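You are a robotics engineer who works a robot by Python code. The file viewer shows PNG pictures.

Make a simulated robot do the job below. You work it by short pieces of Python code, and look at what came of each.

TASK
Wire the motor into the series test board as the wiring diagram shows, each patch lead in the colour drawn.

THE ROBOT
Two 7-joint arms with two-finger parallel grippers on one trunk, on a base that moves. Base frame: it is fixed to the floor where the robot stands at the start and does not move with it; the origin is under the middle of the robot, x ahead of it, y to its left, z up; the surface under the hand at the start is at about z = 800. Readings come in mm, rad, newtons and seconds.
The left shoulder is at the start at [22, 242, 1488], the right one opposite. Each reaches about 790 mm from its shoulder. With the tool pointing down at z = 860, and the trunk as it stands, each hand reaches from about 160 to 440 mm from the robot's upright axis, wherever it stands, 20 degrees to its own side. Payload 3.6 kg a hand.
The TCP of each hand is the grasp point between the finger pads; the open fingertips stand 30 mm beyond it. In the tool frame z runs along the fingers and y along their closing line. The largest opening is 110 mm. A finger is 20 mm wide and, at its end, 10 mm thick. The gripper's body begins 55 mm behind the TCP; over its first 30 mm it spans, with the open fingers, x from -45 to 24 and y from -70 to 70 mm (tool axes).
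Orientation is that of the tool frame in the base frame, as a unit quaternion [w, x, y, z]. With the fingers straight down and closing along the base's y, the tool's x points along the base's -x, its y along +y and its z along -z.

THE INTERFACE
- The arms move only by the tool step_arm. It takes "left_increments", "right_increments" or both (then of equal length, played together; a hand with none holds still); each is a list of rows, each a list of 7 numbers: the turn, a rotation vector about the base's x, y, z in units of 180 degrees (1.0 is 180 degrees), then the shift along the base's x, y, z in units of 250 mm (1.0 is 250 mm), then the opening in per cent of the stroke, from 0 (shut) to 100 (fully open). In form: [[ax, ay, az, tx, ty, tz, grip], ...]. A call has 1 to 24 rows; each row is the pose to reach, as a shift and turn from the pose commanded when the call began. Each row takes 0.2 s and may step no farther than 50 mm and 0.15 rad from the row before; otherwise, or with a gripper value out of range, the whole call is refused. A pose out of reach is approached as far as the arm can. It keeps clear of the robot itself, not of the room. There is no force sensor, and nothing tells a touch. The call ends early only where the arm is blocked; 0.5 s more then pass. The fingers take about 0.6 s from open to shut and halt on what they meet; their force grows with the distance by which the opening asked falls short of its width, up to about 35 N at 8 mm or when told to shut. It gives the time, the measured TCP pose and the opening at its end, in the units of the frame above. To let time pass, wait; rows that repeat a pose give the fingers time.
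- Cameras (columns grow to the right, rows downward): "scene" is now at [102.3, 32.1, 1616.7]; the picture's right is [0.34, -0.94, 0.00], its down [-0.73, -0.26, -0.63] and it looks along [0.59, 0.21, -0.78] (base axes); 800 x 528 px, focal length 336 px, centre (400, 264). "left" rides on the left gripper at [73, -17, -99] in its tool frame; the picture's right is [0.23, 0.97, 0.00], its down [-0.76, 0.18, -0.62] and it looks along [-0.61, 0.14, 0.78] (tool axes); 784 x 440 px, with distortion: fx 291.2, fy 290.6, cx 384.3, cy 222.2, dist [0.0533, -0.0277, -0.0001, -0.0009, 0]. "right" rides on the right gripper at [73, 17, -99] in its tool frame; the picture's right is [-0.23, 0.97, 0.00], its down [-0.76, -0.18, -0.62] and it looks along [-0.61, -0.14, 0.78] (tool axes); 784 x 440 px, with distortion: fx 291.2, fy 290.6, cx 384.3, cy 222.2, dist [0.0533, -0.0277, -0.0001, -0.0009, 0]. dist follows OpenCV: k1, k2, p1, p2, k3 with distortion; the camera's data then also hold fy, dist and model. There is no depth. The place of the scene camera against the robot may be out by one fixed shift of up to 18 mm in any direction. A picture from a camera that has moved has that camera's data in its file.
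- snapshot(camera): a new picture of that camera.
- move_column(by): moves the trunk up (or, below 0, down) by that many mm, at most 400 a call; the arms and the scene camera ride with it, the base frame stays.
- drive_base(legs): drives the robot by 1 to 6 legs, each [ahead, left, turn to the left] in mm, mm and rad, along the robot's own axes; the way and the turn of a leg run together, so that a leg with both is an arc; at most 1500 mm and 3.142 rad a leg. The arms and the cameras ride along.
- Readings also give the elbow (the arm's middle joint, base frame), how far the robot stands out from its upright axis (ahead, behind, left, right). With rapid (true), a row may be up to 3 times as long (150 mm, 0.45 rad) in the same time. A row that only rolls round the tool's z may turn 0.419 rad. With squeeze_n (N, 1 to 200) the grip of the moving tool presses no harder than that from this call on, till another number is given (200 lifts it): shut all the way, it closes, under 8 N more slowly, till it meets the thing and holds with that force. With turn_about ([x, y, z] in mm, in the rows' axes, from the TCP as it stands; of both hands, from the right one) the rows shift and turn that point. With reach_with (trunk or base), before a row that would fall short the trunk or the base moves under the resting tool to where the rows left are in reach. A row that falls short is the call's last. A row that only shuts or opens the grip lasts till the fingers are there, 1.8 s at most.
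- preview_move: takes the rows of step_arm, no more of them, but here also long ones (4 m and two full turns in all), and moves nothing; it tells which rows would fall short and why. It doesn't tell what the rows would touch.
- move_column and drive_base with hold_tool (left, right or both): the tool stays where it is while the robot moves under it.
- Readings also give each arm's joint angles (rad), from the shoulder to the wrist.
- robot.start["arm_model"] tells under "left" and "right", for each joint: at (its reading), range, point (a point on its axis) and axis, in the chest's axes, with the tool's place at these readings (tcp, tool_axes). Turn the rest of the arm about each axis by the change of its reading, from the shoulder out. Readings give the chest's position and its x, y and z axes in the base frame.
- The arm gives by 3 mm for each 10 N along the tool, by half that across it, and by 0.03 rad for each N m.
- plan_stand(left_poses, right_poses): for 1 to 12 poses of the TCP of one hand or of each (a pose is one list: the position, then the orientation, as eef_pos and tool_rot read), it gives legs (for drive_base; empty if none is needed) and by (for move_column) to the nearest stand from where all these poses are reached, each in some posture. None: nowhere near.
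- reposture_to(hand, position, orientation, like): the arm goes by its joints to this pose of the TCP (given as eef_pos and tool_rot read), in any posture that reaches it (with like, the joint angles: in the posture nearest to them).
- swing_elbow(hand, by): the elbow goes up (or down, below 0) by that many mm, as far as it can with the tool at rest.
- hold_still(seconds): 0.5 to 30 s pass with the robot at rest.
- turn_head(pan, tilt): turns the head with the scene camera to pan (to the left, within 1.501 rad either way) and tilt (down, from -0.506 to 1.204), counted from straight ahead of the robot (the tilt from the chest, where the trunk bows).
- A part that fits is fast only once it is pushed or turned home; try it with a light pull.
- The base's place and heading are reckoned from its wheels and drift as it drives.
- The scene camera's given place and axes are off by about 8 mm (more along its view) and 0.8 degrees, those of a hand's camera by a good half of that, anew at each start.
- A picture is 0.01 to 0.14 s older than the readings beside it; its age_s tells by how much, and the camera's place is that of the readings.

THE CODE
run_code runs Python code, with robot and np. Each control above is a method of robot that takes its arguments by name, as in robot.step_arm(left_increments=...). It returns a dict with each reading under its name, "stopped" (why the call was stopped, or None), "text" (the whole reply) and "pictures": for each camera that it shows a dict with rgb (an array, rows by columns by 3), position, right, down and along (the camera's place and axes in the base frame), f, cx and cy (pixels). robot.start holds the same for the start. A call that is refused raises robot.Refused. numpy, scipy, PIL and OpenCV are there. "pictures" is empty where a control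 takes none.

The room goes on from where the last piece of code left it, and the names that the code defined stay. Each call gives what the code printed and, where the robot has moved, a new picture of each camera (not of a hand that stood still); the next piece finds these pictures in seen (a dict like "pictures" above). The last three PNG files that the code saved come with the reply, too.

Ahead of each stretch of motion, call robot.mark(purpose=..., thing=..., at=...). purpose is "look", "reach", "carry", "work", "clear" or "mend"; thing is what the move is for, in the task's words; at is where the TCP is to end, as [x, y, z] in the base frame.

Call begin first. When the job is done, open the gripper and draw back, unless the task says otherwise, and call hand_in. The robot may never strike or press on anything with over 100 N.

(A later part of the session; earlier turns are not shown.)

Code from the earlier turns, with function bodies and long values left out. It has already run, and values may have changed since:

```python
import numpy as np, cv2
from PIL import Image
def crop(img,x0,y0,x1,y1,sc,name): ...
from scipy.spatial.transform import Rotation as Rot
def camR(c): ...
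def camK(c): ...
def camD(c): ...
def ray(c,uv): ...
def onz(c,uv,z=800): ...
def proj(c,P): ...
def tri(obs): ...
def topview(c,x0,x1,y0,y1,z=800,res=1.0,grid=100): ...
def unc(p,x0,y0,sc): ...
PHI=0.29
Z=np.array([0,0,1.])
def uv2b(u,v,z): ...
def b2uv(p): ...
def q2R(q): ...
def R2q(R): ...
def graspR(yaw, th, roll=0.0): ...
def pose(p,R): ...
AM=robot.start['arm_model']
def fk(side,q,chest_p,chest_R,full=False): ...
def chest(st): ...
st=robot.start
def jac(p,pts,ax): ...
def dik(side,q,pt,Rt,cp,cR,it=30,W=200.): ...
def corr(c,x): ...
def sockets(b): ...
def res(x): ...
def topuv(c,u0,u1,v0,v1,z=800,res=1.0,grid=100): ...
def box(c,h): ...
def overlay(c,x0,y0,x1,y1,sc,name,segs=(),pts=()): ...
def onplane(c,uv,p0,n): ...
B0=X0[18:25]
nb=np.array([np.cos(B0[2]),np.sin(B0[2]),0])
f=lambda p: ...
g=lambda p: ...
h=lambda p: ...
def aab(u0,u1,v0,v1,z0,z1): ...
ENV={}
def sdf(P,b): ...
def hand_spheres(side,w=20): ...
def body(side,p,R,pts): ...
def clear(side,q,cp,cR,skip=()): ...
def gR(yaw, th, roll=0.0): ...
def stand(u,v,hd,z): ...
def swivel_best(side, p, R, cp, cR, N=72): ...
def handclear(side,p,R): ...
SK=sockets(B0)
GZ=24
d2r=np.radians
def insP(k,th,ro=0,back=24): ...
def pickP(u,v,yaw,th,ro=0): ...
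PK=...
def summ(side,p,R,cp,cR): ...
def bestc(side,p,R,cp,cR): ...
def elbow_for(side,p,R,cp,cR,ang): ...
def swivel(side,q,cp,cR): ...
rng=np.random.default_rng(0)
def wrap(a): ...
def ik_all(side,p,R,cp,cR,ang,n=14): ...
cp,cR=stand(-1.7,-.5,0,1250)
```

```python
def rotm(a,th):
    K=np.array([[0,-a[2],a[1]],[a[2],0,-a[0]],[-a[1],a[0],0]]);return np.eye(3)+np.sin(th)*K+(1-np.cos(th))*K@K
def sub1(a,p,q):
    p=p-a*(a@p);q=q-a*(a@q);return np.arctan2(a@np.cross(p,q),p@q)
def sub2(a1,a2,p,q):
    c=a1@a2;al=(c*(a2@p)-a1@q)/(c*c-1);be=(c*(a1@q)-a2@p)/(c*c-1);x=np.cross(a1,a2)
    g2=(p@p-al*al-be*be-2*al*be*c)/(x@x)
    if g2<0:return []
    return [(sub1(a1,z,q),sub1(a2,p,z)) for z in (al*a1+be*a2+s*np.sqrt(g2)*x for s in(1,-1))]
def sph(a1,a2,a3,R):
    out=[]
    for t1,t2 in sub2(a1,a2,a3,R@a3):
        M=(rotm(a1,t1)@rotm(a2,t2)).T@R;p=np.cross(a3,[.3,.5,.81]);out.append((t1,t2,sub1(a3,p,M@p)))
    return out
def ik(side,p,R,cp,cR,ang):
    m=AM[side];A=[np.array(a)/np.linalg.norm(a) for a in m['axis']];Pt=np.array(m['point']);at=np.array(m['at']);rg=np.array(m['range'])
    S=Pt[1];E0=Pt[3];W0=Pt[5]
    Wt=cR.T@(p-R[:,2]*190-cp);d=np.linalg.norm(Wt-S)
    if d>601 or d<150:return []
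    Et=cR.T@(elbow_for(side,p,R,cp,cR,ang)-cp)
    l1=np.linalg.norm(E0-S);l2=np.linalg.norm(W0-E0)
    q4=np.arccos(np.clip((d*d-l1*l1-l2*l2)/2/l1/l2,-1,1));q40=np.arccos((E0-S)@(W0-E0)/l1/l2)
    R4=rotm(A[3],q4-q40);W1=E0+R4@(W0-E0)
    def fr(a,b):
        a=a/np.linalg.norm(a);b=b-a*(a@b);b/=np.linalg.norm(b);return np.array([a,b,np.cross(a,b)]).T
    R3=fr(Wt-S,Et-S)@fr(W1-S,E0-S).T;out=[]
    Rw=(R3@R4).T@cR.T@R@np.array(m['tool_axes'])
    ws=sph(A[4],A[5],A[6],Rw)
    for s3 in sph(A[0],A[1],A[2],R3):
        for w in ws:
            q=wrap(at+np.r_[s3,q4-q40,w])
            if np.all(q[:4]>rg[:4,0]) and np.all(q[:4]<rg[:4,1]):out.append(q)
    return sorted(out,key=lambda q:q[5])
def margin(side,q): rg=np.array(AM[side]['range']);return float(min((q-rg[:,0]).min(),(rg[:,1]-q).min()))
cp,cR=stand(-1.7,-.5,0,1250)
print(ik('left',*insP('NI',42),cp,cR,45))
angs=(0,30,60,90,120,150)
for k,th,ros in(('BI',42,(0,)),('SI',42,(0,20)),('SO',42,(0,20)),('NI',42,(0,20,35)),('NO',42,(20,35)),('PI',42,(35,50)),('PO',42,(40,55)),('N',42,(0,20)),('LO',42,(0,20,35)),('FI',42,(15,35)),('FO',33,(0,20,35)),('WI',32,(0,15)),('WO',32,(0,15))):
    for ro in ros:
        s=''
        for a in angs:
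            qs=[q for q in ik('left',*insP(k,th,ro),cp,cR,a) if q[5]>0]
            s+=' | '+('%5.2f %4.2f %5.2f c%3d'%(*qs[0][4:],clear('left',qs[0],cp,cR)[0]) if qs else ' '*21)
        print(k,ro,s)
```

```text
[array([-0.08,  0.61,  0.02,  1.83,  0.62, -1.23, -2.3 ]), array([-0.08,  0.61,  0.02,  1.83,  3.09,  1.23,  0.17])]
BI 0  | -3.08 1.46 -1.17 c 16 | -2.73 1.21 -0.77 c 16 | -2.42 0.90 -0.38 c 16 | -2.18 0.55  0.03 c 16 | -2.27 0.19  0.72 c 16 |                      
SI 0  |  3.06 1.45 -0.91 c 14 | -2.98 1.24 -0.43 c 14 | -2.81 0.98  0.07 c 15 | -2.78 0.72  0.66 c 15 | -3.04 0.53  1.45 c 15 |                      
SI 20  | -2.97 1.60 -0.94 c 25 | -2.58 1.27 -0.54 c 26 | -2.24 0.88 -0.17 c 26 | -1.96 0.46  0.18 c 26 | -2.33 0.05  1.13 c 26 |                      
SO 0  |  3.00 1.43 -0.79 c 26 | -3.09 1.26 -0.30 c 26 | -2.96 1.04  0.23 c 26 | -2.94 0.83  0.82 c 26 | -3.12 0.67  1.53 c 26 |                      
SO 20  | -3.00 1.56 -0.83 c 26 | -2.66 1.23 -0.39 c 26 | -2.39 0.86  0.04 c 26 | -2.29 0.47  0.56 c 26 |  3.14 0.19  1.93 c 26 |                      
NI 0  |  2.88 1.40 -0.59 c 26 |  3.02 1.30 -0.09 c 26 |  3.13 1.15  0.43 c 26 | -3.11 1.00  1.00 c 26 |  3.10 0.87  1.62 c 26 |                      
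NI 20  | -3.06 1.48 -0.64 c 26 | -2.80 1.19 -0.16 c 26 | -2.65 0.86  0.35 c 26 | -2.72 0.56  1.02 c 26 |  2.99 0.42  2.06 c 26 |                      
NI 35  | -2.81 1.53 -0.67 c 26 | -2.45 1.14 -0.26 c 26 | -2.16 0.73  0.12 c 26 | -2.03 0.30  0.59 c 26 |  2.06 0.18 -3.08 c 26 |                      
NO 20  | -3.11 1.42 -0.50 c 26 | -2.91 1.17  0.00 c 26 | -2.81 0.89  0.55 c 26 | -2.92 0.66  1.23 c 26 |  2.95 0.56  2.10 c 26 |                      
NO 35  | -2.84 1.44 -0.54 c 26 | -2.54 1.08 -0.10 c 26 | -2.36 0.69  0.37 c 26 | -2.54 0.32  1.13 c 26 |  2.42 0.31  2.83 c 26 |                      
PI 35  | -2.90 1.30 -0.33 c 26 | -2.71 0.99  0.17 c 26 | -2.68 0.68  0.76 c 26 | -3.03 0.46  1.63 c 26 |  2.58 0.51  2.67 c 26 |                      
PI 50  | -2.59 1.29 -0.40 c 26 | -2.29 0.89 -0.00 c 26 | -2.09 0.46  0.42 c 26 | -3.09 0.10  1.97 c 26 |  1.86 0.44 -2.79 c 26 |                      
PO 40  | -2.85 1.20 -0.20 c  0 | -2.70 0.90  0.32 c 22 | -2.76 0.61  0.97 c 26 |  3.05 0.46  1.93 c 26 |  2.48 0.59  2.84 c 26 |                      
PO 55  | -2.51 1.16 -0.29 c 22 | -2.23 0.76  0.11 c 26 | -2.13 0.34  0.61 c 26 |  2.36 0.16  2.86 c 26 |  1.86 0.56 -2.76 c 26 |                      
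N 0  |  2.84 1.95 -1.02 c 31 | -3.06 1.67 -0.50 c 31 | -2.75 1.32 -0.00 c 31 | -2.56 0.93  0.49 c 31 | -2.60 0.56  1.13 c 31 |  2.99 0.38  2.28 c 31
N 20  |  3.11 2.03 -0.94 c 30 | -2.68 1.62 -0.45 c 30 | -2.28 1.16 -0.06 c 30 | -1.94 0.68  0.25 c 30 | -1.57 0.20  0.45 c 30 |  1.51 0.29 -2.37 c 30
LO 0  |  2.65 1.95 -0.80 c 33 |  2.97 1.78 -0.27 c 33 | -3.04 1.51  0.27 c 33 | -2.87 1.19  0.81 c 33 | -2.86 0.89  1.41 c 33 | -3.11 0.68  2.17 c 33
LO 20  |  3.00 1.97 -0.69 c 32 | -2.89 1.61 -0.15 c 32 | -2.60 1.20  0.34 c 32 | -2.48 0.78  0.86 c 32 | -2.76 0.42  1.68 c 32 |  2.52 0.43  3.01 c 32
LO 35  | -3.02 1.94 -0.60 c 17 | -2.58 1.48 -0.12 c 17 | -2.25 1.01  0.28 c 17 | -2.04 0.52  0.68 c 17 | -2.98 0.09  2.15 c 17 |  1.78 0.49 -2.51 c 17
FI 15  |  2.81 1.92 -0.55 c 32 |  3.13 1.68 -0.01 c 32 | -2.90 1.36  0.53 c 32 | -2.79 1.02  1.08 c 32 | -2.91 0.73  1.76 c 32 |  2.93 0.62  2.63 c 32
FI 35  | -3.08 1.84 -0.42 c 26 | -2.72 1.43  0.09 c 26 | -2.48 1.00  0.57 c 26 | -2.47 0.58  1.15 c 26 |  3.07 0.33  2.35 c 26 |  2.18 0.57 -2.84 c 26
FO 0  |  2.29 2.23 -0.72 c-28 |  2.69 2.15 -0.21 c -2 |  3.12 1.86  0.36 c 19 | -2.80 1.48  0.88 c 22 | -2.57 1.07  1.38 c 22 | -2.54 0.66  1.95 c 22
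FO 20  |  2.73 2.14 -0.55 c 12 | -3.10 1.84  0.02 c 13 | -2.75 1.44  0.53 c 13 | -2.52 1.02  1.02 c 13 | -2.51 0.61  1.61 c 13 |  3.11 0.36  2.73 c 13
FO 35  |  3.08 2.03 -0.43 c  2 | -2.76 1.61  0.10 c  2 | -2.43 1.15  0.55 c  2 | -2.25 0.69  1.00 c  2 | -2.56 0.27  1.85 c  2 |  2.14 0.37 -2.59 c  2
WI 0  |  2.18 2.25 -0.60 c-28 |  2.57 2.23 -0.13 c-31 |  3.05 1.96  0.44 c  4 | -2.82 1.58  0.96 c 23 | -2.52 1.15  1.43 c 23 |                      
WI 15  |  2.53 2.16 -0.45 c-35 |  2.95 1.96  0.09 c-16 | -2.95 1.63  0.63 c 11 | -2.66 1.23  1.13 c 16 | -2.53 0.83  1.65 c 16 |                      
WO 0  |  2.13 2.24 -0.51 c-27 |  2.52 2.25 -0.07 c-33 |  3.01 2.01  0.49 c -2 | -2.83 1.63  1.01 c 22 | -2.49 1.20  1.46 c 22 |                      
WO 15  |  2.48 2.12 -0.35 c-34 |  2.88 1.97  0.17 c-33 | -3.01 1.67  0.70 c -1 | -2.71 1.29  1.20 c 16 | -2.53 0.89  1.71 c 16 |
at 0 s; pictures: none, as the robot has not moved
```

```python
ENV['strut1']=aab(330,425,97,110,800,880);ENV['strut2']=aab(330,433,-165,-152,800,880)
def table(side,name,pR,cp,cR,angs=(60,90,120,150,180)):
    for sg in(-1,1):
        s=''
        for a in angs:
            qs=[q for q in ik(side,*pR,cp,cR,a) if q[5]*sg>0]
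            s+=' | '+('%5.2f %5.2f %5.2f c%3d'%(*qs[0][4:],clear(side,qs[0],cp,cR)[0]) if qs else ' '*22)
        print('%-8s'%name,s)
cp,cR=stand(-1.7,-.5,0,1230)
table('right','B2b',pickP(*PK['B2b'],42,4),cp,cR,(-20,0,15,30))
cp,cR=stand(0,-20,PHI+d2r(55),1230)
for k,th,ro in(('Y2b',42,5),('K2b',42,0),('R3b',32,0),('K1b',42,0)): table('right',k,pickP(*PK[k],th,ro),cp,cR)
for k,th,ro in(('NO',42,0),('NO',42,20),('PI',42,30),('SO',42,0),('N',42,-15),('WO',32,0),('FO',32,0),('LO',42,0),('LI',32,-15)): table('right',k+str(ro),insP(k,th,ro),cp,cR)
print(ik('right',*pickP(*PK['Y2b'],42,5),cp,cR,130),ik('right',*insP('NO',42,0),cp,cR,130))
```

```text
B2b       |  0.44 -1.30  2.86 c 18 |  0.53 -1.26  3.13 c 18 |  0.58 -1.21 -2.95 c 18 |  0.62 -1.15 -2.75 c-13
B2b       |  2.85  1.30 -1.01 c 18 |  2.97  1.26 -0.71 c 18 |  3.05  1.21 -0.48 c 18 |  3.13  1.15 -0.24 c-13
Y2b       |  2.10 -1.49  1.88 c-25 |  2.51 -1.22  1.70 c -4 |  3.05 -1.05  1.43 c 21 | -2.58 -1.04  1.13 c 21 |                       
Y2b       | -1.91  1.49 -2.13 c-25 | -1.31  1.22 -2.12 c -4 | -0.66  1.05 -2.28 c 21 |  0.00  1.04 -2.57 c 21 |                       
K2b       |  2.03 -1.42  2.11 c-38 |  2.42 -1.10  1.91 c-15 |  2.99 -0.90  1.58 c 27 | -2.57 -0.89  1.19 c 29 |                       
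K2b       | -1.92  1.42 -1.84 c-38 | -1.32  1.10 -1.83 c-15 | -0.63  0.90 -2.03 c 27 |  0.11  0.89 -2.42 c 30 |                       
R3b       |  1.86 -1.59  2.31 c  8 |  2.09 -1.14  2.15 c -1 |  2.51 -0.76  1.81 c 16 | -2.92 -0.60  1.15 c 39 |                       
R3b       | -2.22  1.59 -1.77 c  8 | -1.68  1.14 -1.62 c -1 | -1.02  0.76 -1.73 c 16 | -0.08  0.60 -2.29 c 39 |                       
K1b       |  1.06 -0.92 -3.02 c-40 |  0.84 -0.56 -2.60 c-19 |  0.10 -0.37 -1.59 c 11 |                        |                       
K1b       | -2.57  0.92 -0.36 c-40 | -2.59  0.56  0.26 c-19 |  3.06  0.37  1.37 c 11 |                        |                       
NO0       |  0.82 -2.00 -0.80 c-54 |  1.12 -1.83 -0.56 c  0 |  1.33 -1.52 -0.42 c -8 |                        |                       
NO0       |  2.64  2.00  1.02 c-54 |  3.11  1.83  1.44 c  0 | -2.70  1.52  1.84 c -8 |                        |                       
NO20      |  0.97 -2.23 -0.90 c-39 |  1.34 -2.05 -0.74 c-12 |  1.62 -1.74 -0.71 c-15 |                        |                       
NO20      |  2.52  2.23  0.65 c-39 |  3.10  2.05  1.02 c-12 | -2.59  1.74  1.36 c-15 |                        |                       
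PI30      |  1.14 -2.54 -0.79 c-53 |  1.48 -2.31 -0.64 c -9 |  1.69 -1.92 -0.64 c -5 |                        |                       
PI30      |  2.24  2.54  0.32 c-53 |  2.93  2.31  0.81 c -9 | -2.69  1.92  1.26 c -5 |                        |                       
SO0       |  0.70 -1.65 -1.01 c-50 |  1.11 -1.55 -0.87 c-42 |  1.48 -1.36 -0.81 c-23 |                        |                       
SO0       |  2.85  1.65  1.14 c-50 | -2.94  1.55  1.36 c-42 | -2.43  1.36  1.56 c-23 |                        |                       
N-15      |  0.80 -1.73 -0.89 c-20 |  1.16 -1.58 -0.73 c 28 |  1.48 -1.34 -0.67 c 28 |                        |                       
N-15      |  2.88  1.73  1.19 c-20 | -2.91  1.58  1.47 c 28 | -2.41  1.34  1.72 c 28 |                        |                       
WO0       |  1.53 -2.54 -0.62 c-33 |  1.50 -2.02 -0.58 c 22 |  1.45 -1.51 -0.53 c 22 |  1.36 -0.99 -0.44 c 22 |                       
WO0       |  2.64  2.54  0.49 c-33 | -2.99  2.02  1.21 c 22 | -2.57  1.51  1.74 c 22 | -2.31  0.99  2.18 c 22 |                       
FO0       |  1.48 -2.49 -0.60 c-16 |  1.56 -2.02 -0.57 c 21 |  1.61 -1.52 -0.57 c 21 |                        |                       
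FO0       |  2.68  2.49  0.60 c-16 | -2.93  2.02  1.23 c 21 | -2.42  1.52  1.68 c 21 |                        |                       
LO0       |  1.12 -2.29 -0.73 c-20 |  1.41 -2.02 -0.59 c 30 |  1.61 -1.63 -0.56 c 34 |                        |                       
LO0       |  2.60  2.29  0.75 c-20 | -3.08  2.02  1.21 c 30 | -2.52  1.63  1.60 c 34 |                        |                       
LI-15     |  1.08 -1.90 -0.84 c -9 |  1.33 -1.62 -0.71 c  6 |  1.53 -1.26 -0.65 c  6 |                        |                       
LI-15     |  3.01  1.90  1.08 c -9 | -2.78  1.62  1.47 c  6 | -2.30  1.26  1.79 c  6 |                        |                       
[array([ 0.05,  1.37, -0.85,  0.87, -3.02, -1.03,  1.32]), array([ 0.05,  1.37, -0.85,  0.87, -0.43,  1.03, -2.37])] [array([ 1.59,  0.39, -2.39,  1.43,  1.38, -1.4 , -0.39]), array([ 1.59,  0.39, -2.39,  1.43, -2.55,  1.4 ,  1.96])]
at 0 s; pictures: none, as the robot has not moved
```

```python
import time,itertools
def envstack():
    global EC,ER,EH,EN
    EN=list(ENV);EC=np.array([ENV[k][0] for k in EN]);ER=np.array([ENV[k][1] for k in EN]);EH=np.array([ENV[k][2] for k in EN])
envstack()
def sdfall(P):
    q=np.abs(np.einsum('bpi,bij->bpj',P[None]-EC[:,None],ER))-EH[:,None]
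    return np.linalg.norm(np.maximum(q,0),axis=-1)+np.minimum(q.max(-1),0)
def clear(side,q,cp,cR,skip=()):
    p,R,pts,ax=fk(side,q,cp,cR,True);P,r,nm=body(side,p,R,pts);D=sdfall(P)-r
    for k in skip:D[EN.index(k)]=1e3
    b,i=np.unravel_index(D.argmin(),D.shape);return (round(float(D[b,i]),1),EN[b],nm[i])
def bestfor(side,pRs,cp,cR,angs=(0,30,60,90,105,120,135,150,165)):
    best=(-999,)
    for tag,(p,R) in pRs:
        S=cR@np.array(AM[side]['point'][1])+cp;W=p-R[:,2]*190
        if np.linalg.norm(W-S)>590:continue
        for a in angs:
            E=elbow_for(side,p,R,cp,cR,a);P,r,nm=body(side,p,R,np.array([S,S,S,E,E,W,W]));c=(sdfall(P)-r).min()
            if c>best[0]+.5:
                qs=[q for q in ik(side,p,R,cp,cR,a) if margin(side,q)>.12]
                if qs:best=(round(c),tag,a,''.join('+' if q[5]>0 else '-' for q in qs))
    return best
t0=time.time()
for hd in(30,50,70):
  for v in(60,160,260,360):
    cp,cR=stand(0,v,PHI+d2r(hd),1230);s=[]
    for k in('NO','SO','PI','PO'): s.append((k,)+bestfor('right',[(ro,insP(k,40,ro,44)) for ro in(-15,0,20,40)],cp,cR))
    for k in('K1b','R3b','K2b'): s.append((k,)+bestfor('right',[(th,pickP(*PK[k],th)) for th in(32,40)],cp,cR))
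    print(hd,v,*s)
print(time.time()-t0)
print('left K1')
for hd in(-17,-30,-45):
  for v in(0,80):
    cp,cR=stand(0,v,PHI+d2r(hd),1230)
    print(hd,v,[bestfor('left',[(ro,pickP(*PK['K1b'],th,ro)) for ro in (-8,0)],cp,cR) for th in (25,32,40)])
```

```text
30 60 ('NO', -30, -15, 105, '-') ('SO', -33, -15, 120, '-+') ('PI', -24, -15, 105, '-') ('PO', -25, -15, 105, '-') ('K1b', 15, 32, 120, '-+') ('R3b', 35, 32, 135, '+') ('K2b', -999)
30 160 ('NO', -10, 40, 0, '-+') ('SO', 23, 0, 135, '-+') ('PI', -22, 20, 105, '-') ('PO', -21, 40, 105, '-') ('K1b', 9, 32, 120, '+') ('R3b', 15, 32, 135, '+') ('K2b', -999)
30 260 ('NO', 6, 40, 0, '-+') ('SO', 35, 20, 120, '-+') ('PI', -17, 40, 120, '-') ('PO', -18, 40, 120, '-') ('K1b', -13, 32, 120, '-+') ('R3b', -999) ('K2b', -999)
30 360 ('NO', 39, 40, 0, '-+') ('SO', 41, 0, 0, '-+') ('PI', 13, 40, 0, '-+') ('PO', -14, 40, 0, '-+') ('K1b', -39, 32, 120, '-+') ('R3b', -999) ('K2b', -999)
50 60 ('NO', -3, 20, 90, '-') ('SO', 24, 0, 135, '-+') ('PI', -1, 40, 105, '-') ('PO', 2, 40, 105, '-') ('K1b', 15, 32, 105, '-+') ('R3b', 40, 32, 135, '+') ('K2b', 30, 32, 120, '+')
50 160 ('NO', 25, 40, 120, '-') ('SO', 41, 0, 120, '-') ('PI', 12, 40, 105, '-') ('PO', 5, 40, 105, '-') ('K1b', 15, 32, 120, '-+') ('R3b', 40, 32, 150, '+') ('K2b', 30, 32, 135, '+')
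50 260 ('NO', 41, 40, 120, '-') ('SO', 41, 0, 120, '-') ('PI', 13, 40, 120, '-') ('PO', 2, 40, 120, '-') ('K1b', 15, 32, 150, '--++') ('R3b', 28, 32, 165, '-') ('K2b', -999)
50 360 ('NO', 41, 40, 0, '-+') ('SO', 41, -15, 0, '-+') ('PI', 28, 40, 0, '-+') ('PO', 0, 40, 0, '+') ('K1b', 15, 32, 165, '-') ('R3b', -999) ('K2b', -999)
70 60 ('NO', 36, 40, 120, '-') ('SO', 41, 0, 120, '-+') ('PI', 22, 40, 105, '-') ('PO', 12, 40, 105, '-') ('K1b', 15, 32, 105, '-+') ('R3b', 24, 32, 120, '-+') ('K2b', -8, 40, 105, '-+')
70 160 ('NO', 39, 40, 120, '-') ('SO', 41, -15, 120, '-') ('PI', 29, 40, 120, '-') ('PO', 12, 40, 120, '-') ('K1b', 15, 32, 150, '-+') ('R3b', 6, 32, 120, '+') ('K2b', -6, 32, 105, '--++')
70 260 ('NO', 28, 40, 120, '-') ('SO', 41, 0, 120, '-') ('PI', 20, 40, 120, '-+') ('PO', 6, 40, 135, '-') ('K1b', 15, 32, 165, '-+') ('R3b', -999) ('K2b', -999)
70 360 ('NO', 41, 20, 165, '--') ('SO', 41, -15, 150, '-+') ('PI', 41, 40, 165, '--') ('PO', -32, 40, 60, '-+') ('K1b', -37, 32, 30, '-') ('R3b', -999) ('K2b', -999)
4.295640230178833
left K1
-17 0 [(2, -8, 90, '-+'), (2, -8, 120, '-+'), (-9, -8, 120, '-+')]
-17 80 [(5, 0, 90, '-+'), (-3, -8, 120, '-+'), (-15, 0, 90, '-')]
-30 0 [(22, 0, 120, '-+'), (17, -8, 105, '-+'), (22, -8, 120, '-+')]
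-30 80 [(22, 0, 90, '-'), (17, -8, 90, '-'), (22, -8, 120, '-+')]
-45 0 [(22, 0, 105, '-+'), (17, -8, 90, '-'), (22, -8, 90, '-')]
-45 80 [(22, 0, 60, '-+'), (17, -8, 90, '-'), (22, -8, 90, '-')]
at 0 s; pictures: none, as the robot has not moved
```

```python
cp,cR=chest(st)
def jpath(side,q0,q1,cp,cR,n=16,show=True):
    out=[]
    for t in np.linspace(0,1,n):
        q=np.array(q0)*(1-t)+np.array(q1)*t;p,R=fk(side,q,cp,cR);c=clear(side,q,cp,cR);out.append(c)
        if show:print('%.2f'%t,b2uv(p).round(),b2uv(R[:,2]),c)
    return min(out)
R=gR(PHI+d2r(-30),d2r(42));
for tgt in((440,440,1200),(420,450,1230)):
    p=uv2b(*tgt);qs=ik('left',p,R,cp,cR,70);print(qs)
    jpath('left',st['left_joint angles'],qs[-1],cp,cR)
# right hand parking
for tgt,pit in(((390,-270,1390),50),((400,-260,1420),60)):
    p=uv2b(*tgt);R=Rot.from_rotvec([0,-d2r(pit),0]).as_matrix()@q2R(st['right_tool_rot']);q=np.array(st['right_joint angles']);p0=np.array(st['right_eef_pos']);R0=q2R(st['right_tool_rot'])
    for t in np.linspace(0,1,10):
        q,e=dik('right',q,p0+(p-p0)*t,Rot.from_rotvec([0,-d2r(pit)*t,0]).as_matrix()@R0,cp,cR)
    print(q,e,b2uv(fk('right',q,cp,cR,True)[2][[3,5]]),clear('right',q,cp,cR),clear('right',q,cp-Z*257,cR))
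```

```text
[array([-0.78,  0.82,  0.83,  1.91,  1.75, -1.17,  2.9 ]), array([ 2.36,  2.32, -2.31,  1.91,  1.75, -1.17,  2.9 ]), array([-0.78,  0.82,  0.83,  1.91, -2.03,  1.17, -0.88]), array([ 2.36,  2.32, -2.31,  1.91, -2.03,  1.17, -0.88])]
0.00 [ 502.  430. 1121.] [-0.  0. -1.] (45.3, 'motor', 'hand')
0.07 [ 561.  452. 1168.] [ 0.25  0.18 -0.95] (21.6, 'motor', 'hand')
0.13 [ 612.  473. 1229.] [ 0.49  0.3  -0.82] (48.5, 'motor', 'hand')
0.20 [ 650.  488. 1299.] [ 0.69  0.37 -0.62] (112.5, 'motor', 'hand')
0.27 [ 672.  496. 1369.] [ 0.84  0.37 -0.4 ] (102.3, 'wallb', 'hand')
0.33 [ 677.  497. 1432.] [ 0.93  0.31 -0.19] (99.2, 'wallb', 'hand')
0.40 [ 670.  494. 1479.] [ 0.98  0.2  -0.03] (108.8, 'wallb', 'hand')
0.47 [ 653.  489. 1506.] [1.   0.07 0.05] (126.7, 'wallb', 'hand')
0.53 [ 630.  486. 1512.] [ 1.   -0.06  0.06] (148.6, 'wallb', 'hand')
0.60 [ 604.  485. 1497.] [ 0.99 -0.16  0.  ] (174.1, 'wallb', 'hand')
0.67 [ 575.  487. 1465.] [ 0.97 -0.24 -0.1 ] (201.7, 'wallb', 'hand')
0.73 [ 546.  488. 1420.] [ 0.93 -0.29 -0.23] (230.2, 'wallb', 'hand')
0.80 [ 516.  487. 1366.] [ 0.87 -0.31 -0.38] (203.0, 'motor', 'hand')
0.87 [ 487.  480. 1308.] [ 0.79 -0.33 -0.52] (169.6, 'motor', 'hand')
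0.93 [ 461.  465. 1251.] [ 0.69 -0.33 -0.64] (150.0, 'motor', 'hand')
1.00 [ 440.  440. 1200.] [ 0.58 -0.33 -0.74] (146.8, 'motor', 'hand')
[array([-0.87,  0.8 ,  0.98,  1.97,  1.84, -1.24,  2.92]), array([ 2.27,  2.34, -2.16,  1.97,  1.84, -1.24,  2.92]), array([-0.87,  0.8 ,  0.98,  1.97, -1.99,  1.24, -0.91]), array([ 2.27,  2.34, -2.16,  1.97, -1.99,  1.24, -0.91])]
0.00 [ 502.  430. 1121.] [-0.  0. -1.] (45.3, 'motor', 'hand')
0.07 [ 562.  451. 1169.] [ 0.25  0.17 -0.95] (21.8, 'motor', 'hand')
0.13 [ 613.  470. 1232.] [ 0.5   0.29 -0.82] (52.0, 'motor', 'hand')
0.20 [ 651.  484. 1304.] [ 0.71  0.35 -0.62] (117.8, 'motor', 'hand')
0.27 [ 672.  489. 1377.] [ 0.86  0.34 -0.39] (102.1, 'wallb', 'hand')
0.33 [ 677.  488. 1441.] [ 0.95  0.27 -0.18] (100.0, 'wallb', 'hand')
0.40 [ 668.  481. 1490.] [ 0.99  0.15 -0.02] (111.1, 'wallb', 'hand')
0.47 [ 649.  474. 1519.] [1.   0.02 0.06] (129.7, 'wallb', 'hand')
0.53 [ 625.  468. 1527.] [ 0.99 -0.11  0.07] (153.1, 'wallb', 'hand')
0.60 [ 597.  466. 1514.] [ 0.98 -0.22  0.01] (180.2, 'wallb', 'hand')
0.67 [ 567.  469. 1485.] [ 0.95 -0.3  -0.09] (209.3, 'wallb', 'hand')
0.73 [ 535.  473. 1442.] [ 0.91 -0.34 -0.23] (239.5, 'wallb', 'hand')
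0.80 [ 504.  476. 1391.] [ 0.86 -0.35 -0.37] (230.9, 'motor', 'hand')
0.87 [ 473.  475. 1336.] [ 0.78 -0.35 -0.51] (200.2, 'motor', 'hand')
0.93 [ 444.  467. 1281.] [ 0.69 -0.34 -0.64] (180.7, 'motor', 'hand')
1.00 [ 420.  450. 1230.] [ 0.58 -0.33 -0.74] (175.0, 'motor', 'hand')
[ 0.56 -0.19 -0.27  2.3   1.7   2.7   2.07] 0.0057675290856065015 [[ 147.28 -226.47 1241.76]
 [ 250.62 -228.   1512.12]] (87.7, 'wallr', 'hand') (49.6, 'card', 'hand')
[ 0.56 -0.17 -0.34  2.33  1.9   2.42  2.35] 0.0031942723736875173 [[ 148.01 -232.6  1242.13]
 [ 242.42 -212.57 1515.  ]] (99.9, 'wallr', 'upper') (73.9, 'card', 'hand')
at 0 s; pictures: none, as the robot has not moved
```

```python
from scipy.spatial.transform import Slerp
LOG=[];PICS=[]
ST=dict(robot.start)
CMD={s:[np.array(ST[s+'_eef_pos'],float),q2R(ST[s+'_tool_rot']),100.] for s in('left','right')}
def note(r,tag=''):
    global ST
    ST={**ST,**{k:v for k,v in r.items() if k not in('pictures','text')}}
    LOG.append((tag,{k:v for k,v in r.items() if k!='pictures'}))
    for k,c in r.get('pictures',{}).items():
        c=dict(c);c['cam']=k;c['st']={a:b for a,b in ST.items() if a!='arm_model'};c['tag']=tag;c['cmd']={s:[np.copy(x) for x in CMD[s]] for s in CMD};c['id']=len(PICS);PICS.append(c)
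    if r.get('stopped'):print('STOPPED:',r['stopped'])
    return r
note(robot.start,'start')
def last(cam): return [c for c in PICS if c['cam']==cam][-1]
def meas(s): return np.array(ST[s+'_eef_pos'],float),q2R(ST[s+'_tool_rot'])
def sync(s): CMD[s][0],CMD[s][1]=meas(s)
def plan(side,wps,v=40.,w=.13,blend=.35,n=None,start=None,ease=True):
    p0,R0,g0=start or CMD[side];W=[(p0,R0,g0)]
    for x in wps: W.append((np.array(x[0],float),W[-1][1] if len(x)<2 or x[1] is None else x[1],W[-1][2] if len(x)<3 or x[2] is None else x[2]))
    vs=v if np.ndim(v) else [v]*len(wps)
    L=np.array([max(np.linalg.norm(b[0]-a[0])/vv,Rot.from_matrix(b[1]@a[1].T).magnitude()/w,1e-3) for a,b,vv in zip(W,W[1:],vs)]);S=np.r_[0,np.cumsum(L)]
    sl=Slerp(S,Rot.from_matrix([x[1] for x in W]));PP=np.array([x[0] for x in W]);G=[x[2] for x in W]
    lin=lambda s:np.array([np.interp(s,S,PP[:,i]) for i in range(3)])
    def pos(s):
        for i in range(1,len(W)-1):
            b=blend*min(L[i-1],L[i])
            if abs(s-S[i])<b:
                t=(s-S[i]+b)/2/b;return (1-t)**2*lin(S[i]-b)+2*t*(1-t)*PP[i]+t*t*lin(S[i]+b)
        return lin(s)
    N=n or int(np.ceil(S[-1]+(1.0 if ease and S[-1]>1.5 else 0)-1e-6));N=max(N,1)
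    wt=np.ones(N)
    if ease and N>=3: wt[0]=.55;wt[-1]=.45
    ss=np.minimum(np.cumsum(wt)/wt.sum()*S[-1],S[-1])
    return [(pos(s),sl(s).as_matrix(),float(np.interp(s,S,G))) for s in ss]
def rows(side,P):
    p0,R0,_=CMD[side]
    return [[*map(float,Rot.from_matrix(R@R0.T).as_rotvec()/np.pi),*map(float,(p-p0)/250),float(np.clip(g,0,100))] for p,R,g in P]
def sim(side,P,show=False,q=None,ch=None):
    cp,cR=ch or chest(ST);q=np.array(ST[side+'_joint angles']) if q is None else q;worst=(1e9,);mm=9;em=0;pp,RR=fk(side,q,cp,cR)
    for i,(p,R,g) in enumerate(P):
        sl=Slerp([0,1],Rot.from_matrix([RR,R]))
        for t in(.34,.67,1): q,e=dik(side,q,pp+(p-pp)*t,sl(t).as_matrix(),cp,cR,it=12)
        pp,RR=p,R;c=clear(side,q,cp,cR);mm=min(mm,margin(side,q));em=max(em,e)
        if c[0]<worst[0]:worst=c+(i,)
        if show:print(i,b2uv(p).round(),q,round(swivel(side,q,cp,cR)),c)
    print('sim',side,len(P),'rows; worst',worst,'margin %.2f err %.1f'%(mm,em),'q',q,'swivel %.0f'%swivel(side,q,cp,cR));return q
def prev(left=None,right=None):
    kw={}
    if left:kw['left_increments']=rows('left',left[:24])
    if right:kw['right_increments']=rows('right',right[:24])
    print('preview:',robot.preview_move(**kw)['text'])
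def status(s):
    p,R=meas(s);q=np.array(ST[s+'_joint angles']);cp,cR=chest(ST)
    print(s,'t %.1f'%ST['t'],'uv',b2uv(p).round(1),'err',(p-CMD[s][0]).round(1),np.round(Rot.from_matrix(R@CMD[s][1].T).as_rotvec()*1000),'w',ST[s+'_width'],'q',q,'sw %.0f'%swivel(s,q,cp,cR),clear(s,q,cp,cR),'chest',cp)
def go(left=None,right=None,tag='',**k):
    N=max(len(left or[]),len(right or[]));PP={s:P+[P[-1]]*(N-len(P)) for s,P in(('left',left),('right',right)) if P}
    nch=int(np.ceil(N/24));cuts=np.linspace(0,N,nch+1).round().astype(int)
    for a,b in zip(cuts,cuts[1:]):
        kw={s+'_increments':rows(s,P[a:b]) for s,P in PP.items()}
        r=robot.step_arm(**kw,**k)
        for s,P in PP.items(): CMD[s]=[P[b-1][0].copy(),P[b-1][1].copy(),P[b-1][2]]
        note(r,tag)
        if r.get('stopped'):print(r['text']);break
    for s in PP:status(s)
    return r
def mark(purpose,thing,p): robot.mark(purpose=purpose,thing=thing,at=[float(round(x,1)) for x in p])
Rr=Rot.from_rotvec([0,-d2r(55),0]).as_matrix()@CMD['right'][1]
PR=plan('right',[(uv2b(400,-255,1405),Rr,25)])
PL=plan('left',[(uv2b(370,450,1190),None,28)],n=len(PR))
sim('left',PL);sim('right',PR);prev(PL,PR)
mark('reach','yellow patch lead',PL[-1][0])
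r=go(PL,PR,'retract');print(r['text']);print(r['pictures'].keys())
```

```text
sim left 9 rows; worst (53.9, 'motor', 'hand', 0) margin 0.29 err 0.0 q [-0.86  1.07  0.79  2.    1.85 -1.92  0.68] swivel 80
sim right 9 rows; worst (41.6, 'wallr', 'hand', 0) margin 0.04 err 0.0 q [ 0.59 -0.13 -0.36  2.29  1.83  2.57  2.29] swivel 5
preview: every row is in reach
left t 2.5 uv [ 366.7  451.1 1191.1] err [-3.5  0.1  1.1] [-2. -4.  0.] w 30.8 q [-0.86  1.06  0.81  2.01  1.86 -1.94  0.68] sw 79 (197.7, 'motor', 'hand') chest [   2.3    0.6 1487.9]
right t 2.5 uv [ 399.4 -255.2 1403.2] err [-0.5 -0.3 -1.8] [ 3. -0.  3.] w 27.8 q [ 0.58 -0.15 -0.35  2.29  1.84  2.55  2.29] sw 4 (100.4, 'wallr', 'upper') chest [   2.3    0.6 1487.9]
t: 2.5
left_eef_pos: [222.4, 537.1, 1191.1]
left_tool_rot: [0.002, 0.0, 1.0, -0.001]
left_width: 30.8
left_joint angles: [-0.859, 1.059, 0.805, 2.009, 1.859, -1.941, 0.681]
left_elbow: [-67.6, 524.5, 1383.1]
right_eef_pos: [455.7, -130.3, 1403.2]
right_tool_rot: [0.462, 0.0, 0.887, 0.001]
right_width: 27.8
right_joint angles: [0.576, -0.148, -0.354, 2.293, 1.838, 2.548, 2.293]
right_elbow: [212.1, -184.6, 1246.9]
left joints allow a turn about the tool's z of: [4.014, -2.269]
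right joints allow a turn about the tool's z of: [0.175, -6.283]
trunk travel left (down, up): [-601.0, 162.0]
robot x, y, heading: [-1.5, -1.0, 0.005]
stands out: [487.0, 281.0, 605.0, 302.0]
chest position: [2.3, 0.6, 1487.9]
chest axes: [[1.0, 0.0, -0.0072], [0.0, 1.0, -0.0002], [0.0072, 0.0002, 1.0]]
head pan, tilt: [0.344, 0.888]
dict_keys([])
at 2 s; pictures: scene, right, left
```

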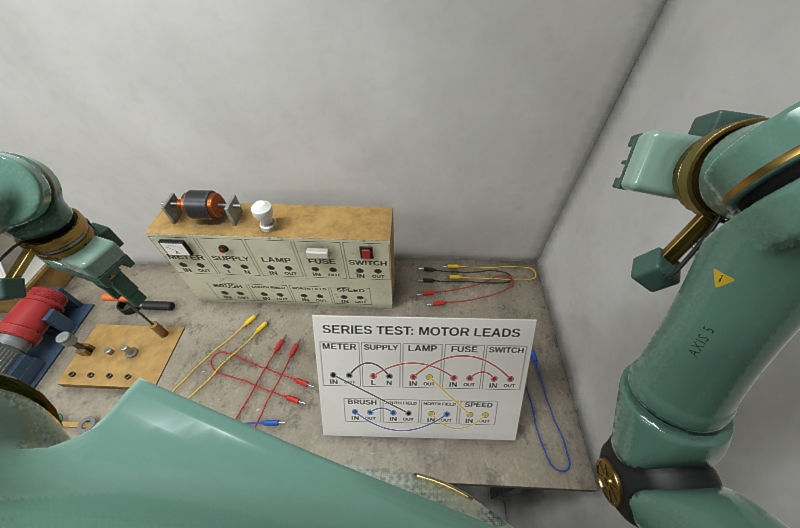

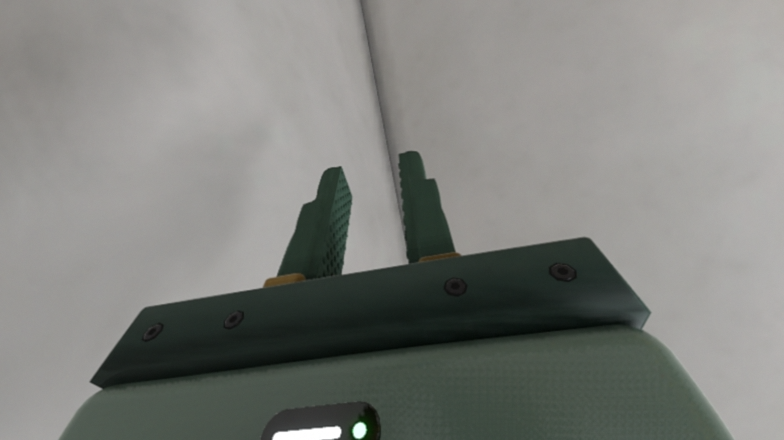

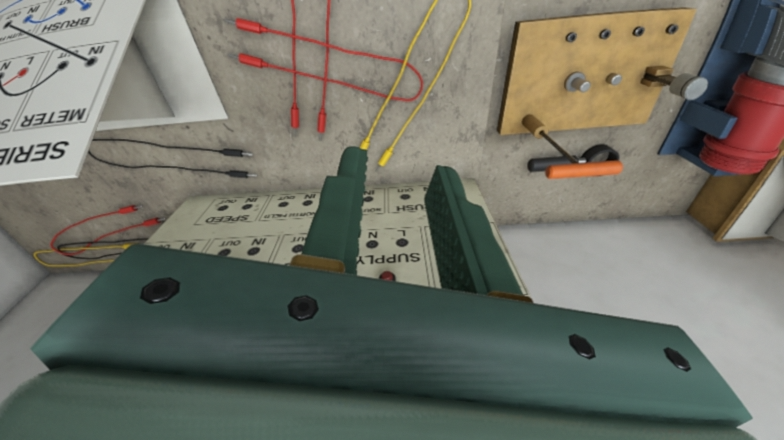

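```python
def snap(*cams,tag='snap'):
    out=[]
    for k in cams: note(robot.snapshot(camera=k),tag);out.append(last(k))
    return out[0] if len(out)==1 else out
snap('left','scene')
cp,cR=chest(ST)
R=gR(PHI+d2r(-30),d2r(42));p=uv2b(440,440,1195)
qs=[q for q in ik('left',p,R,cp,cR,70) if q[5]>0 and q[0]<1.5];print(qs)
print(jpath('left',ST['left_joint angles'],qs[0],cp,cR,n=11))
mark('reach','yellow patch lead',p)
try:
    r=robot.reposture_to(hand='left',position=list(map(float,p)),orientation=list(map(float,R2q(R))),like=list(map(float,qs[0])))
    CMD['left'][0]=p;CMD['left'][1]=R;note(r,'repost');status('left');print(r['text'])
except robot.Refused as e: print('refused',e)
```

```text
[array([-0.77,  0.82,  0.81,  1.9 , -2.03,  1.16, -0.89])]
0.00 [ 367.  451. 1193.] [ 0. -0. -1.] (197.7, 'motor', 'hand')
0.10 [ 418.  484. 1199.] [ 0.29  0.14 -0.95] (169.4, 'motor', 'hand')
0.20 [ 467.  515. 1227.] [ 0.56  0.27 -0.78] (138.6, 'motor', 'hand')
0.30 [ 505.  533. 1271.] [ 0.78  0.34 -0.53] (128.5, 'motor', 'hand')
0.40 [ 529.  530. 1319.] [ 0.92  0.29 -0.25] (147.1, 'motor', 'hand')
0.50 [ 538.  505. 1356.] [ 0.99  0.13 -0.03] (172.1, 'motor', 'hand')
0.60 [ 535.  467. 1368.] [ 0.99 -0.1   0.06] (179.9, 'motor', 'hand')
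0.70 [ 522.  430. 1350.] [ 0.95 -0.32 -0.01] (174.6, 'motor', 'hand')
0.80 [ 502.  408. 1306.] [ 0.86 -0.46 -0.21] (151.8, 'motor', 'hand')
0.90 [ 475.  411. 1249.] [ 0.74 -0.46 -0.49] (135.2, 'motor', 'hand')
1.00 [ 440.  440. 1195.] [ 0.58 -0.33 -0.74] (145.6, 'motor', 'hand')
(128.5, 'motor', 'hand')
left t 7.4 uv [ 439.6  440.5 1194.8] err [-0.5  0.4 -0.2] [ 0.  4. -1.] w 30.8 q [-0.8   0.84  0.82  1.9  -2.01  1.13 -0.87] sw 72 (146.5, 'motor', 'hand') chest [   2.2    0.5 1488.4]
t: 7.4
left_eef_pos: [295.3, 547.8, 1194.8]
left_tool_rot: [0.042, 0.928, -0.109, 0.354]
left_width: 30.8
left_joint angles: [-0.801, 0.838, 0.819, 1.901, -2.007, 1.127, -0.871]
left_elbow: [-105.0, 487.1, 1339.7]
right_eef_pos: [455.7, -130.8, 1402.7]
right_tool_rot: [0.462, 0.0, 0.887, 0.001]
right_width: 27.8
right_joint angles: [0.574, -0.147, -0.354, 2.293, 1.843, 2.543, 2.299]
right_elbow: [209.2, -187.1, 1243.0]
trunk travel left (down, up): [-601.0, 162.0]
robot x, y, heading: [-1.5, -1.0, 0.005]
stands out: [487.0, 281.0, 632.0, 302.0]
chest position: [2.2, 0.5, 1488.4]
chest axes: [[1.0, 0.0, -0.007], [0.0, 1.0, -0.0001], [0.007, 0.0001, 1.0]]
head pan, tilt: [0.344, 0.888]
at 7 s; pictures: scene, left
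```

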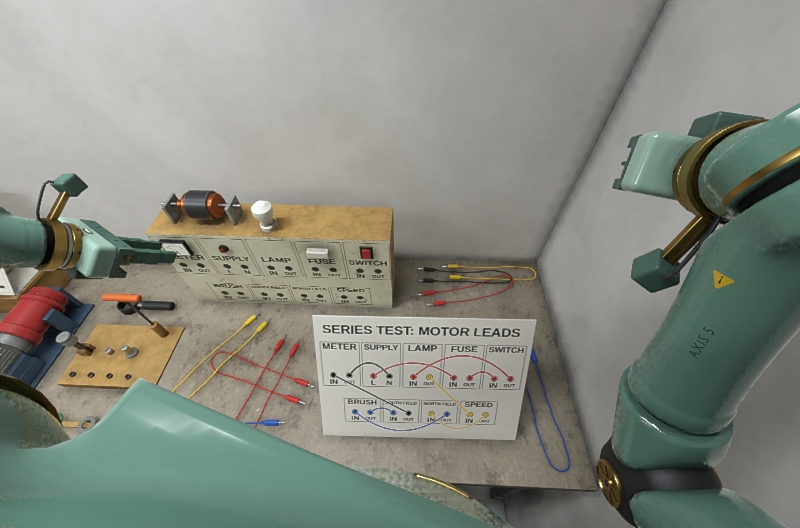

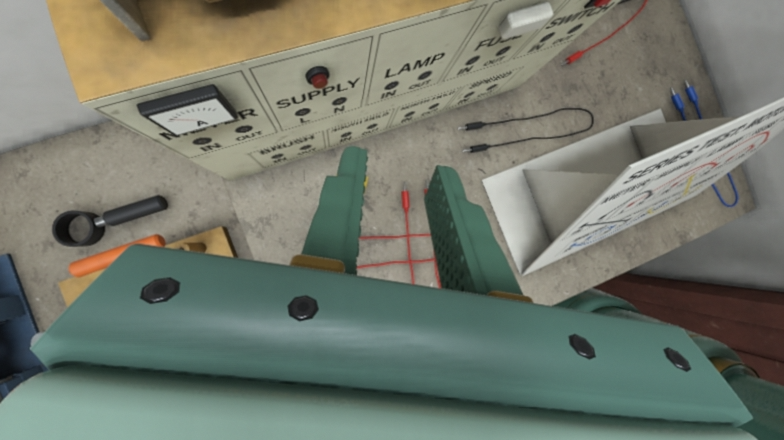

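```python
cl,_=snap('left','scene')
crop(cl['rgb'],484,200,784,440,4,'a.png')
Image.fromarray(topuv(cl,50,700,-450,700,z=803,res=1)).save('b.png')
for uv in((590,290),(630,305),(700,345),(735,368),(783,380)): print(uv,[b2uv(onz(cl,uv,z)).round() for z in(100,300,500,700,900)])
```

```text
(590, 290) [array([-187., -529.,  100.]), array([ -84., -366.,  300.]), array([  19., -204.,  500.]), array([122., -41., 700.]), array([225., 121., 900.])]
(630, 305) [array([-327., -696.,  100.]), array([-201., -506.,  300.]), array([ -75., -316.,  500.]), array([  51., -126.,  700.]), array([177.,  64., 900.])]
(700, 345) [array([-655., -990.,  100.]), array([-475., -752.,  300.]), array([-295., -514.,  500.]), array([-116., -275.,  700.]), array([ 64., -37., 900.])]
(735, 368) [array([ -856., -1156.,   100.]), array([-643., -891.,  300.]), array([-431., -625.,  500.]), array([-218., -360.,  700.]), array([ -5., -94., 900.])]
(783, 380) [array([-1101., -1487.,   100.]), array([ -848., -1167.,   300.]), array([-595., -847.,  500.]), array([-342., -527.,  700.]), array([ -89., -208.,  900.])]
at 7 s; pictures: a.png, b.png
```

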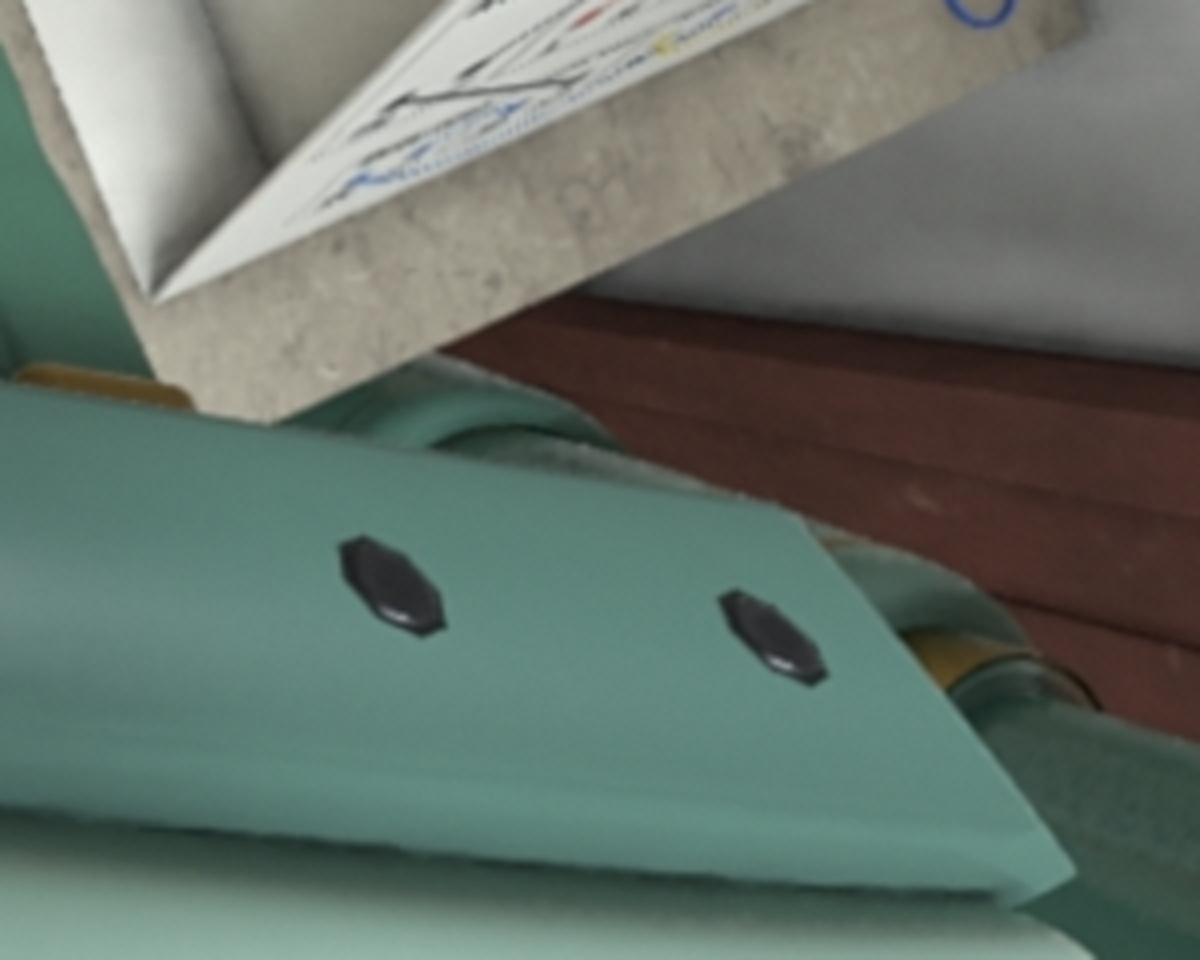

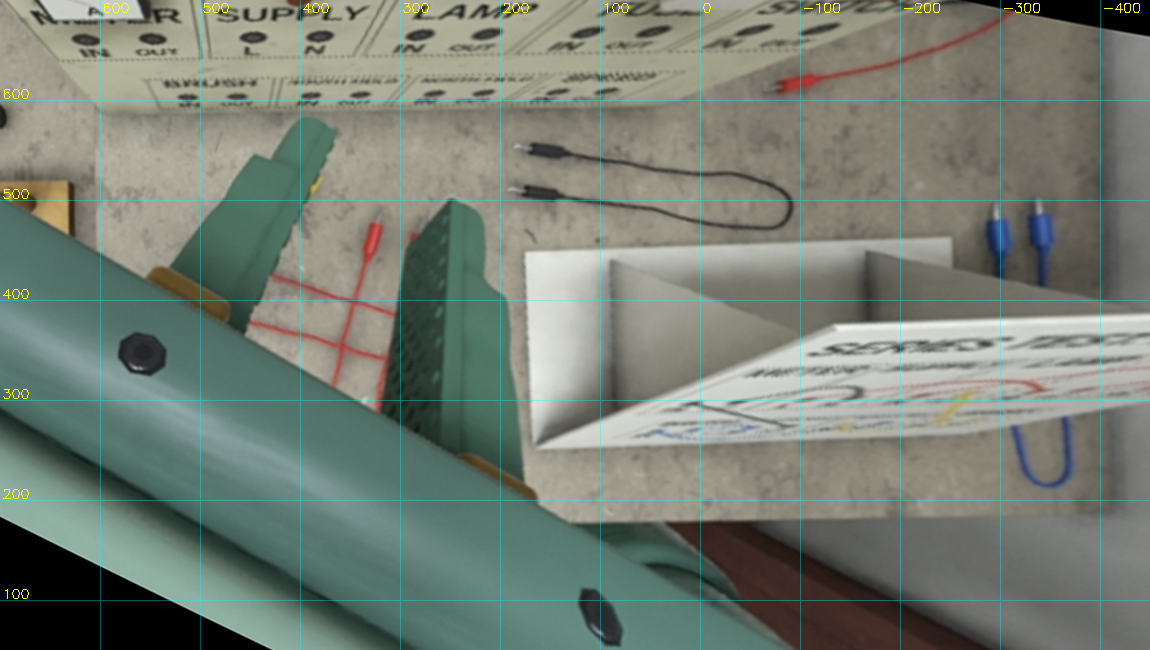

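```python
cp,cR=chest(ST)
for s in('left','right'): print(s,[clear(s,ST[s+'_joint angles'],cp-Z*d,cR) for d in(130,200,255)])
mark('reach','yellow patch lead',CMD['left'][0]-Z*255)
r=robot.move_column(by=-255)
for s in CMD: CMD[s][0]=CMD[s][0]-Z*255
note(r,'column');print(r['text']);status('left');status('right')
cl,_,_=snap('left','scene','right')
```

```text
left [(112.6, 'button', 'hand'), (114.0, 'button', 'hand'), (101.0, 'button', 'hand')]
right [(100.4, 'wallr', 'upper'), (100.4, 'wallr', 'upper'), (61.3, 'card', 'hand')]
t: 11.0
left_eef_pos: [295.7, 546.8, 940.5]
left_tool_rot: [0.041, 0.928, -0.108, 0.355]
left_width: 30.8
left_joint angles: [-0.887, 0.799, 0.913, 1.957, -1.888, 1.044, -0.908]
left_elbow: [-96.2, 481.7, 1111.0]
right_eef_pos: [456.7, -130.3, 1150.6]
right_tool_rot: [0.462, -0.001, 0.887, 0.001]
right_width: 27.8
right_joint angles: [0.616, -0.22, -0.374, 2.417, 1.583, 2.723, 2.053]
right_elbow: [229.9, -161.7, 979.7]
trunk travel left (down, up): [-346.0, 417.0]
robot x, y, heading: [-1.5, -1.0, 0.005]
stands out: [487.0, 281.0, 632.0, 305.0]
chest position: [39.5, -0.2, 1233.4]
chest axes: [[0.9941, 0.0, -0.1085], [0.0, 1.0, -0.0001], [0.1085, 0.0001, 0.9941]]
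head pan, tilt: [0.344, 0.888]
left t 11.0 uv [439.7 439.4 940.5] err [-0.1 -0.6  0.5] [1. 2. 2.] w 30.8 q [-0.89  0.8   0.91  1.96 -1.89  1.04 -0.91] sw 79 (100.4, 'button', 'hand') chest [  39.5   -0.2 1233.4]
right t 11.0 uv [ 400.4 -255.5 1150.6] err [ 0.5 -0.3  0.6] [ 2. -0.  4.] w 27.8 q [ 0.62 -0.22 -0.37  2.42  1.58  2.72  2.05] sw -0 (61.9, 'card', 'hand') chest [  39.5   -0.2 1233.4]
at 11 s; pictures: scene, right, left
```

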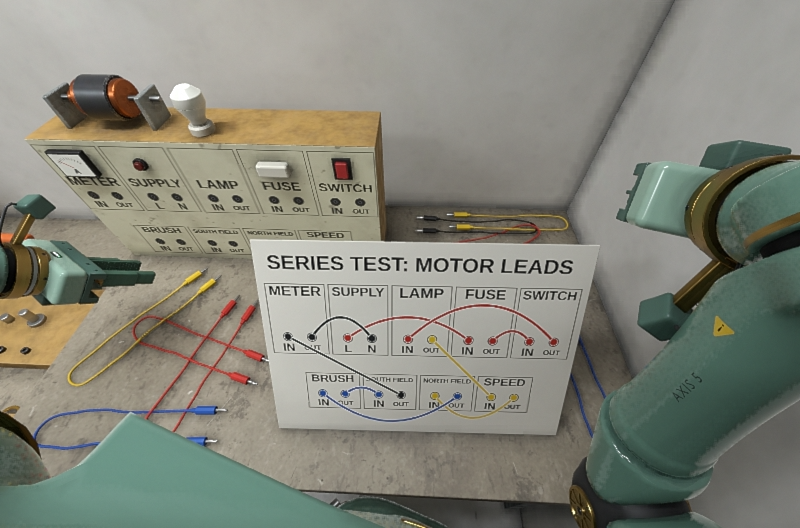

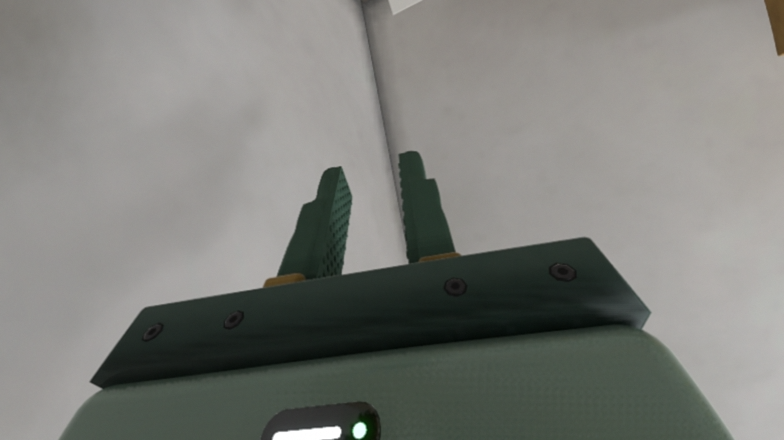

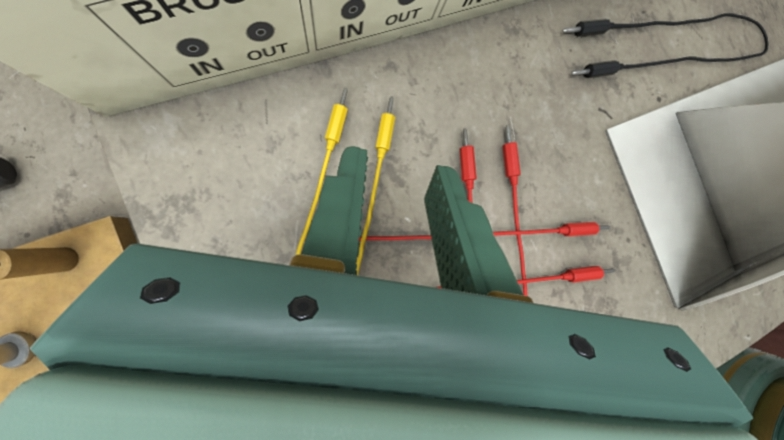

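```python
crop(cl['rgb'],160,0,440,160,5,'a.png')
crop(cl['rgb'],300,80,540,210,6,'b.png')
print([(c['id'],c['cam'],c['tag']) for c in PICS])
for c in PICS:
    if c['cam']=='left':
        s=c['st'];p=np.array(s['left_eef_pos']);R=q2R(s['left_tool_rot']);pf,Rf=fk('left',s['left_joint angles'],*chest(s))
        print(c['id'],R.T@(c['position']-p),Rf.T@(c['position']-pf),c['cmd']['left'][1].T@(c['position']-c['cmd']['left'][0]),Rot.from_matrix(R.T@camR(c)).as_rotvec()*1000,Rot.from_matrix(c['cmd']['left'][1].T@camR(c)).as_rotvec()*1000)
```

```text
[(0, 'scene', 'start'), (1, 'right', 'start'), (2, 'left', 'start'), (3, 'left', 'snap'), (4, 'scene', 'snap'), (5, 'left', 'snap'), (6, 'scene', 'snap'), (7, 'left', 'snap'), (8, 'scene', 'snap'), (9, 'right', 'snap')]
2 [ 73.8 -17.8 -98.5] [ 72.51 -17.45 -97.72] [ 73.8 -17.8 -98.5] [-566.5  -450.04 1287.  ] [-566.5  -450.04 1287.  ]
3 [ 71.1  -17.6  -99.85] [ 71.21 -17.3  -98.02] [  74.97  -17.31 -100.7 ] [-565.37 -449.41 1288.59] [-566.36 -453.97 1287.08]
5 [ 74.66 -17.13 -98.11] [ 73.9  -17.37 -96.48] [ 74.5  -17.46 -98.03] [-564.11 -449.21 1286.43] [-567.65 -451.98 1285.63]
7 [ 72.05 -19.27 -97.49] [ 72.5  -19.42 -97.94] [ 72.62 -18.52 -97.7 ] [-567.41 -447.95 1288.23] [-567.63 -450.67 1286.02]
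at 11 s; pictures: a.png, b.png
```

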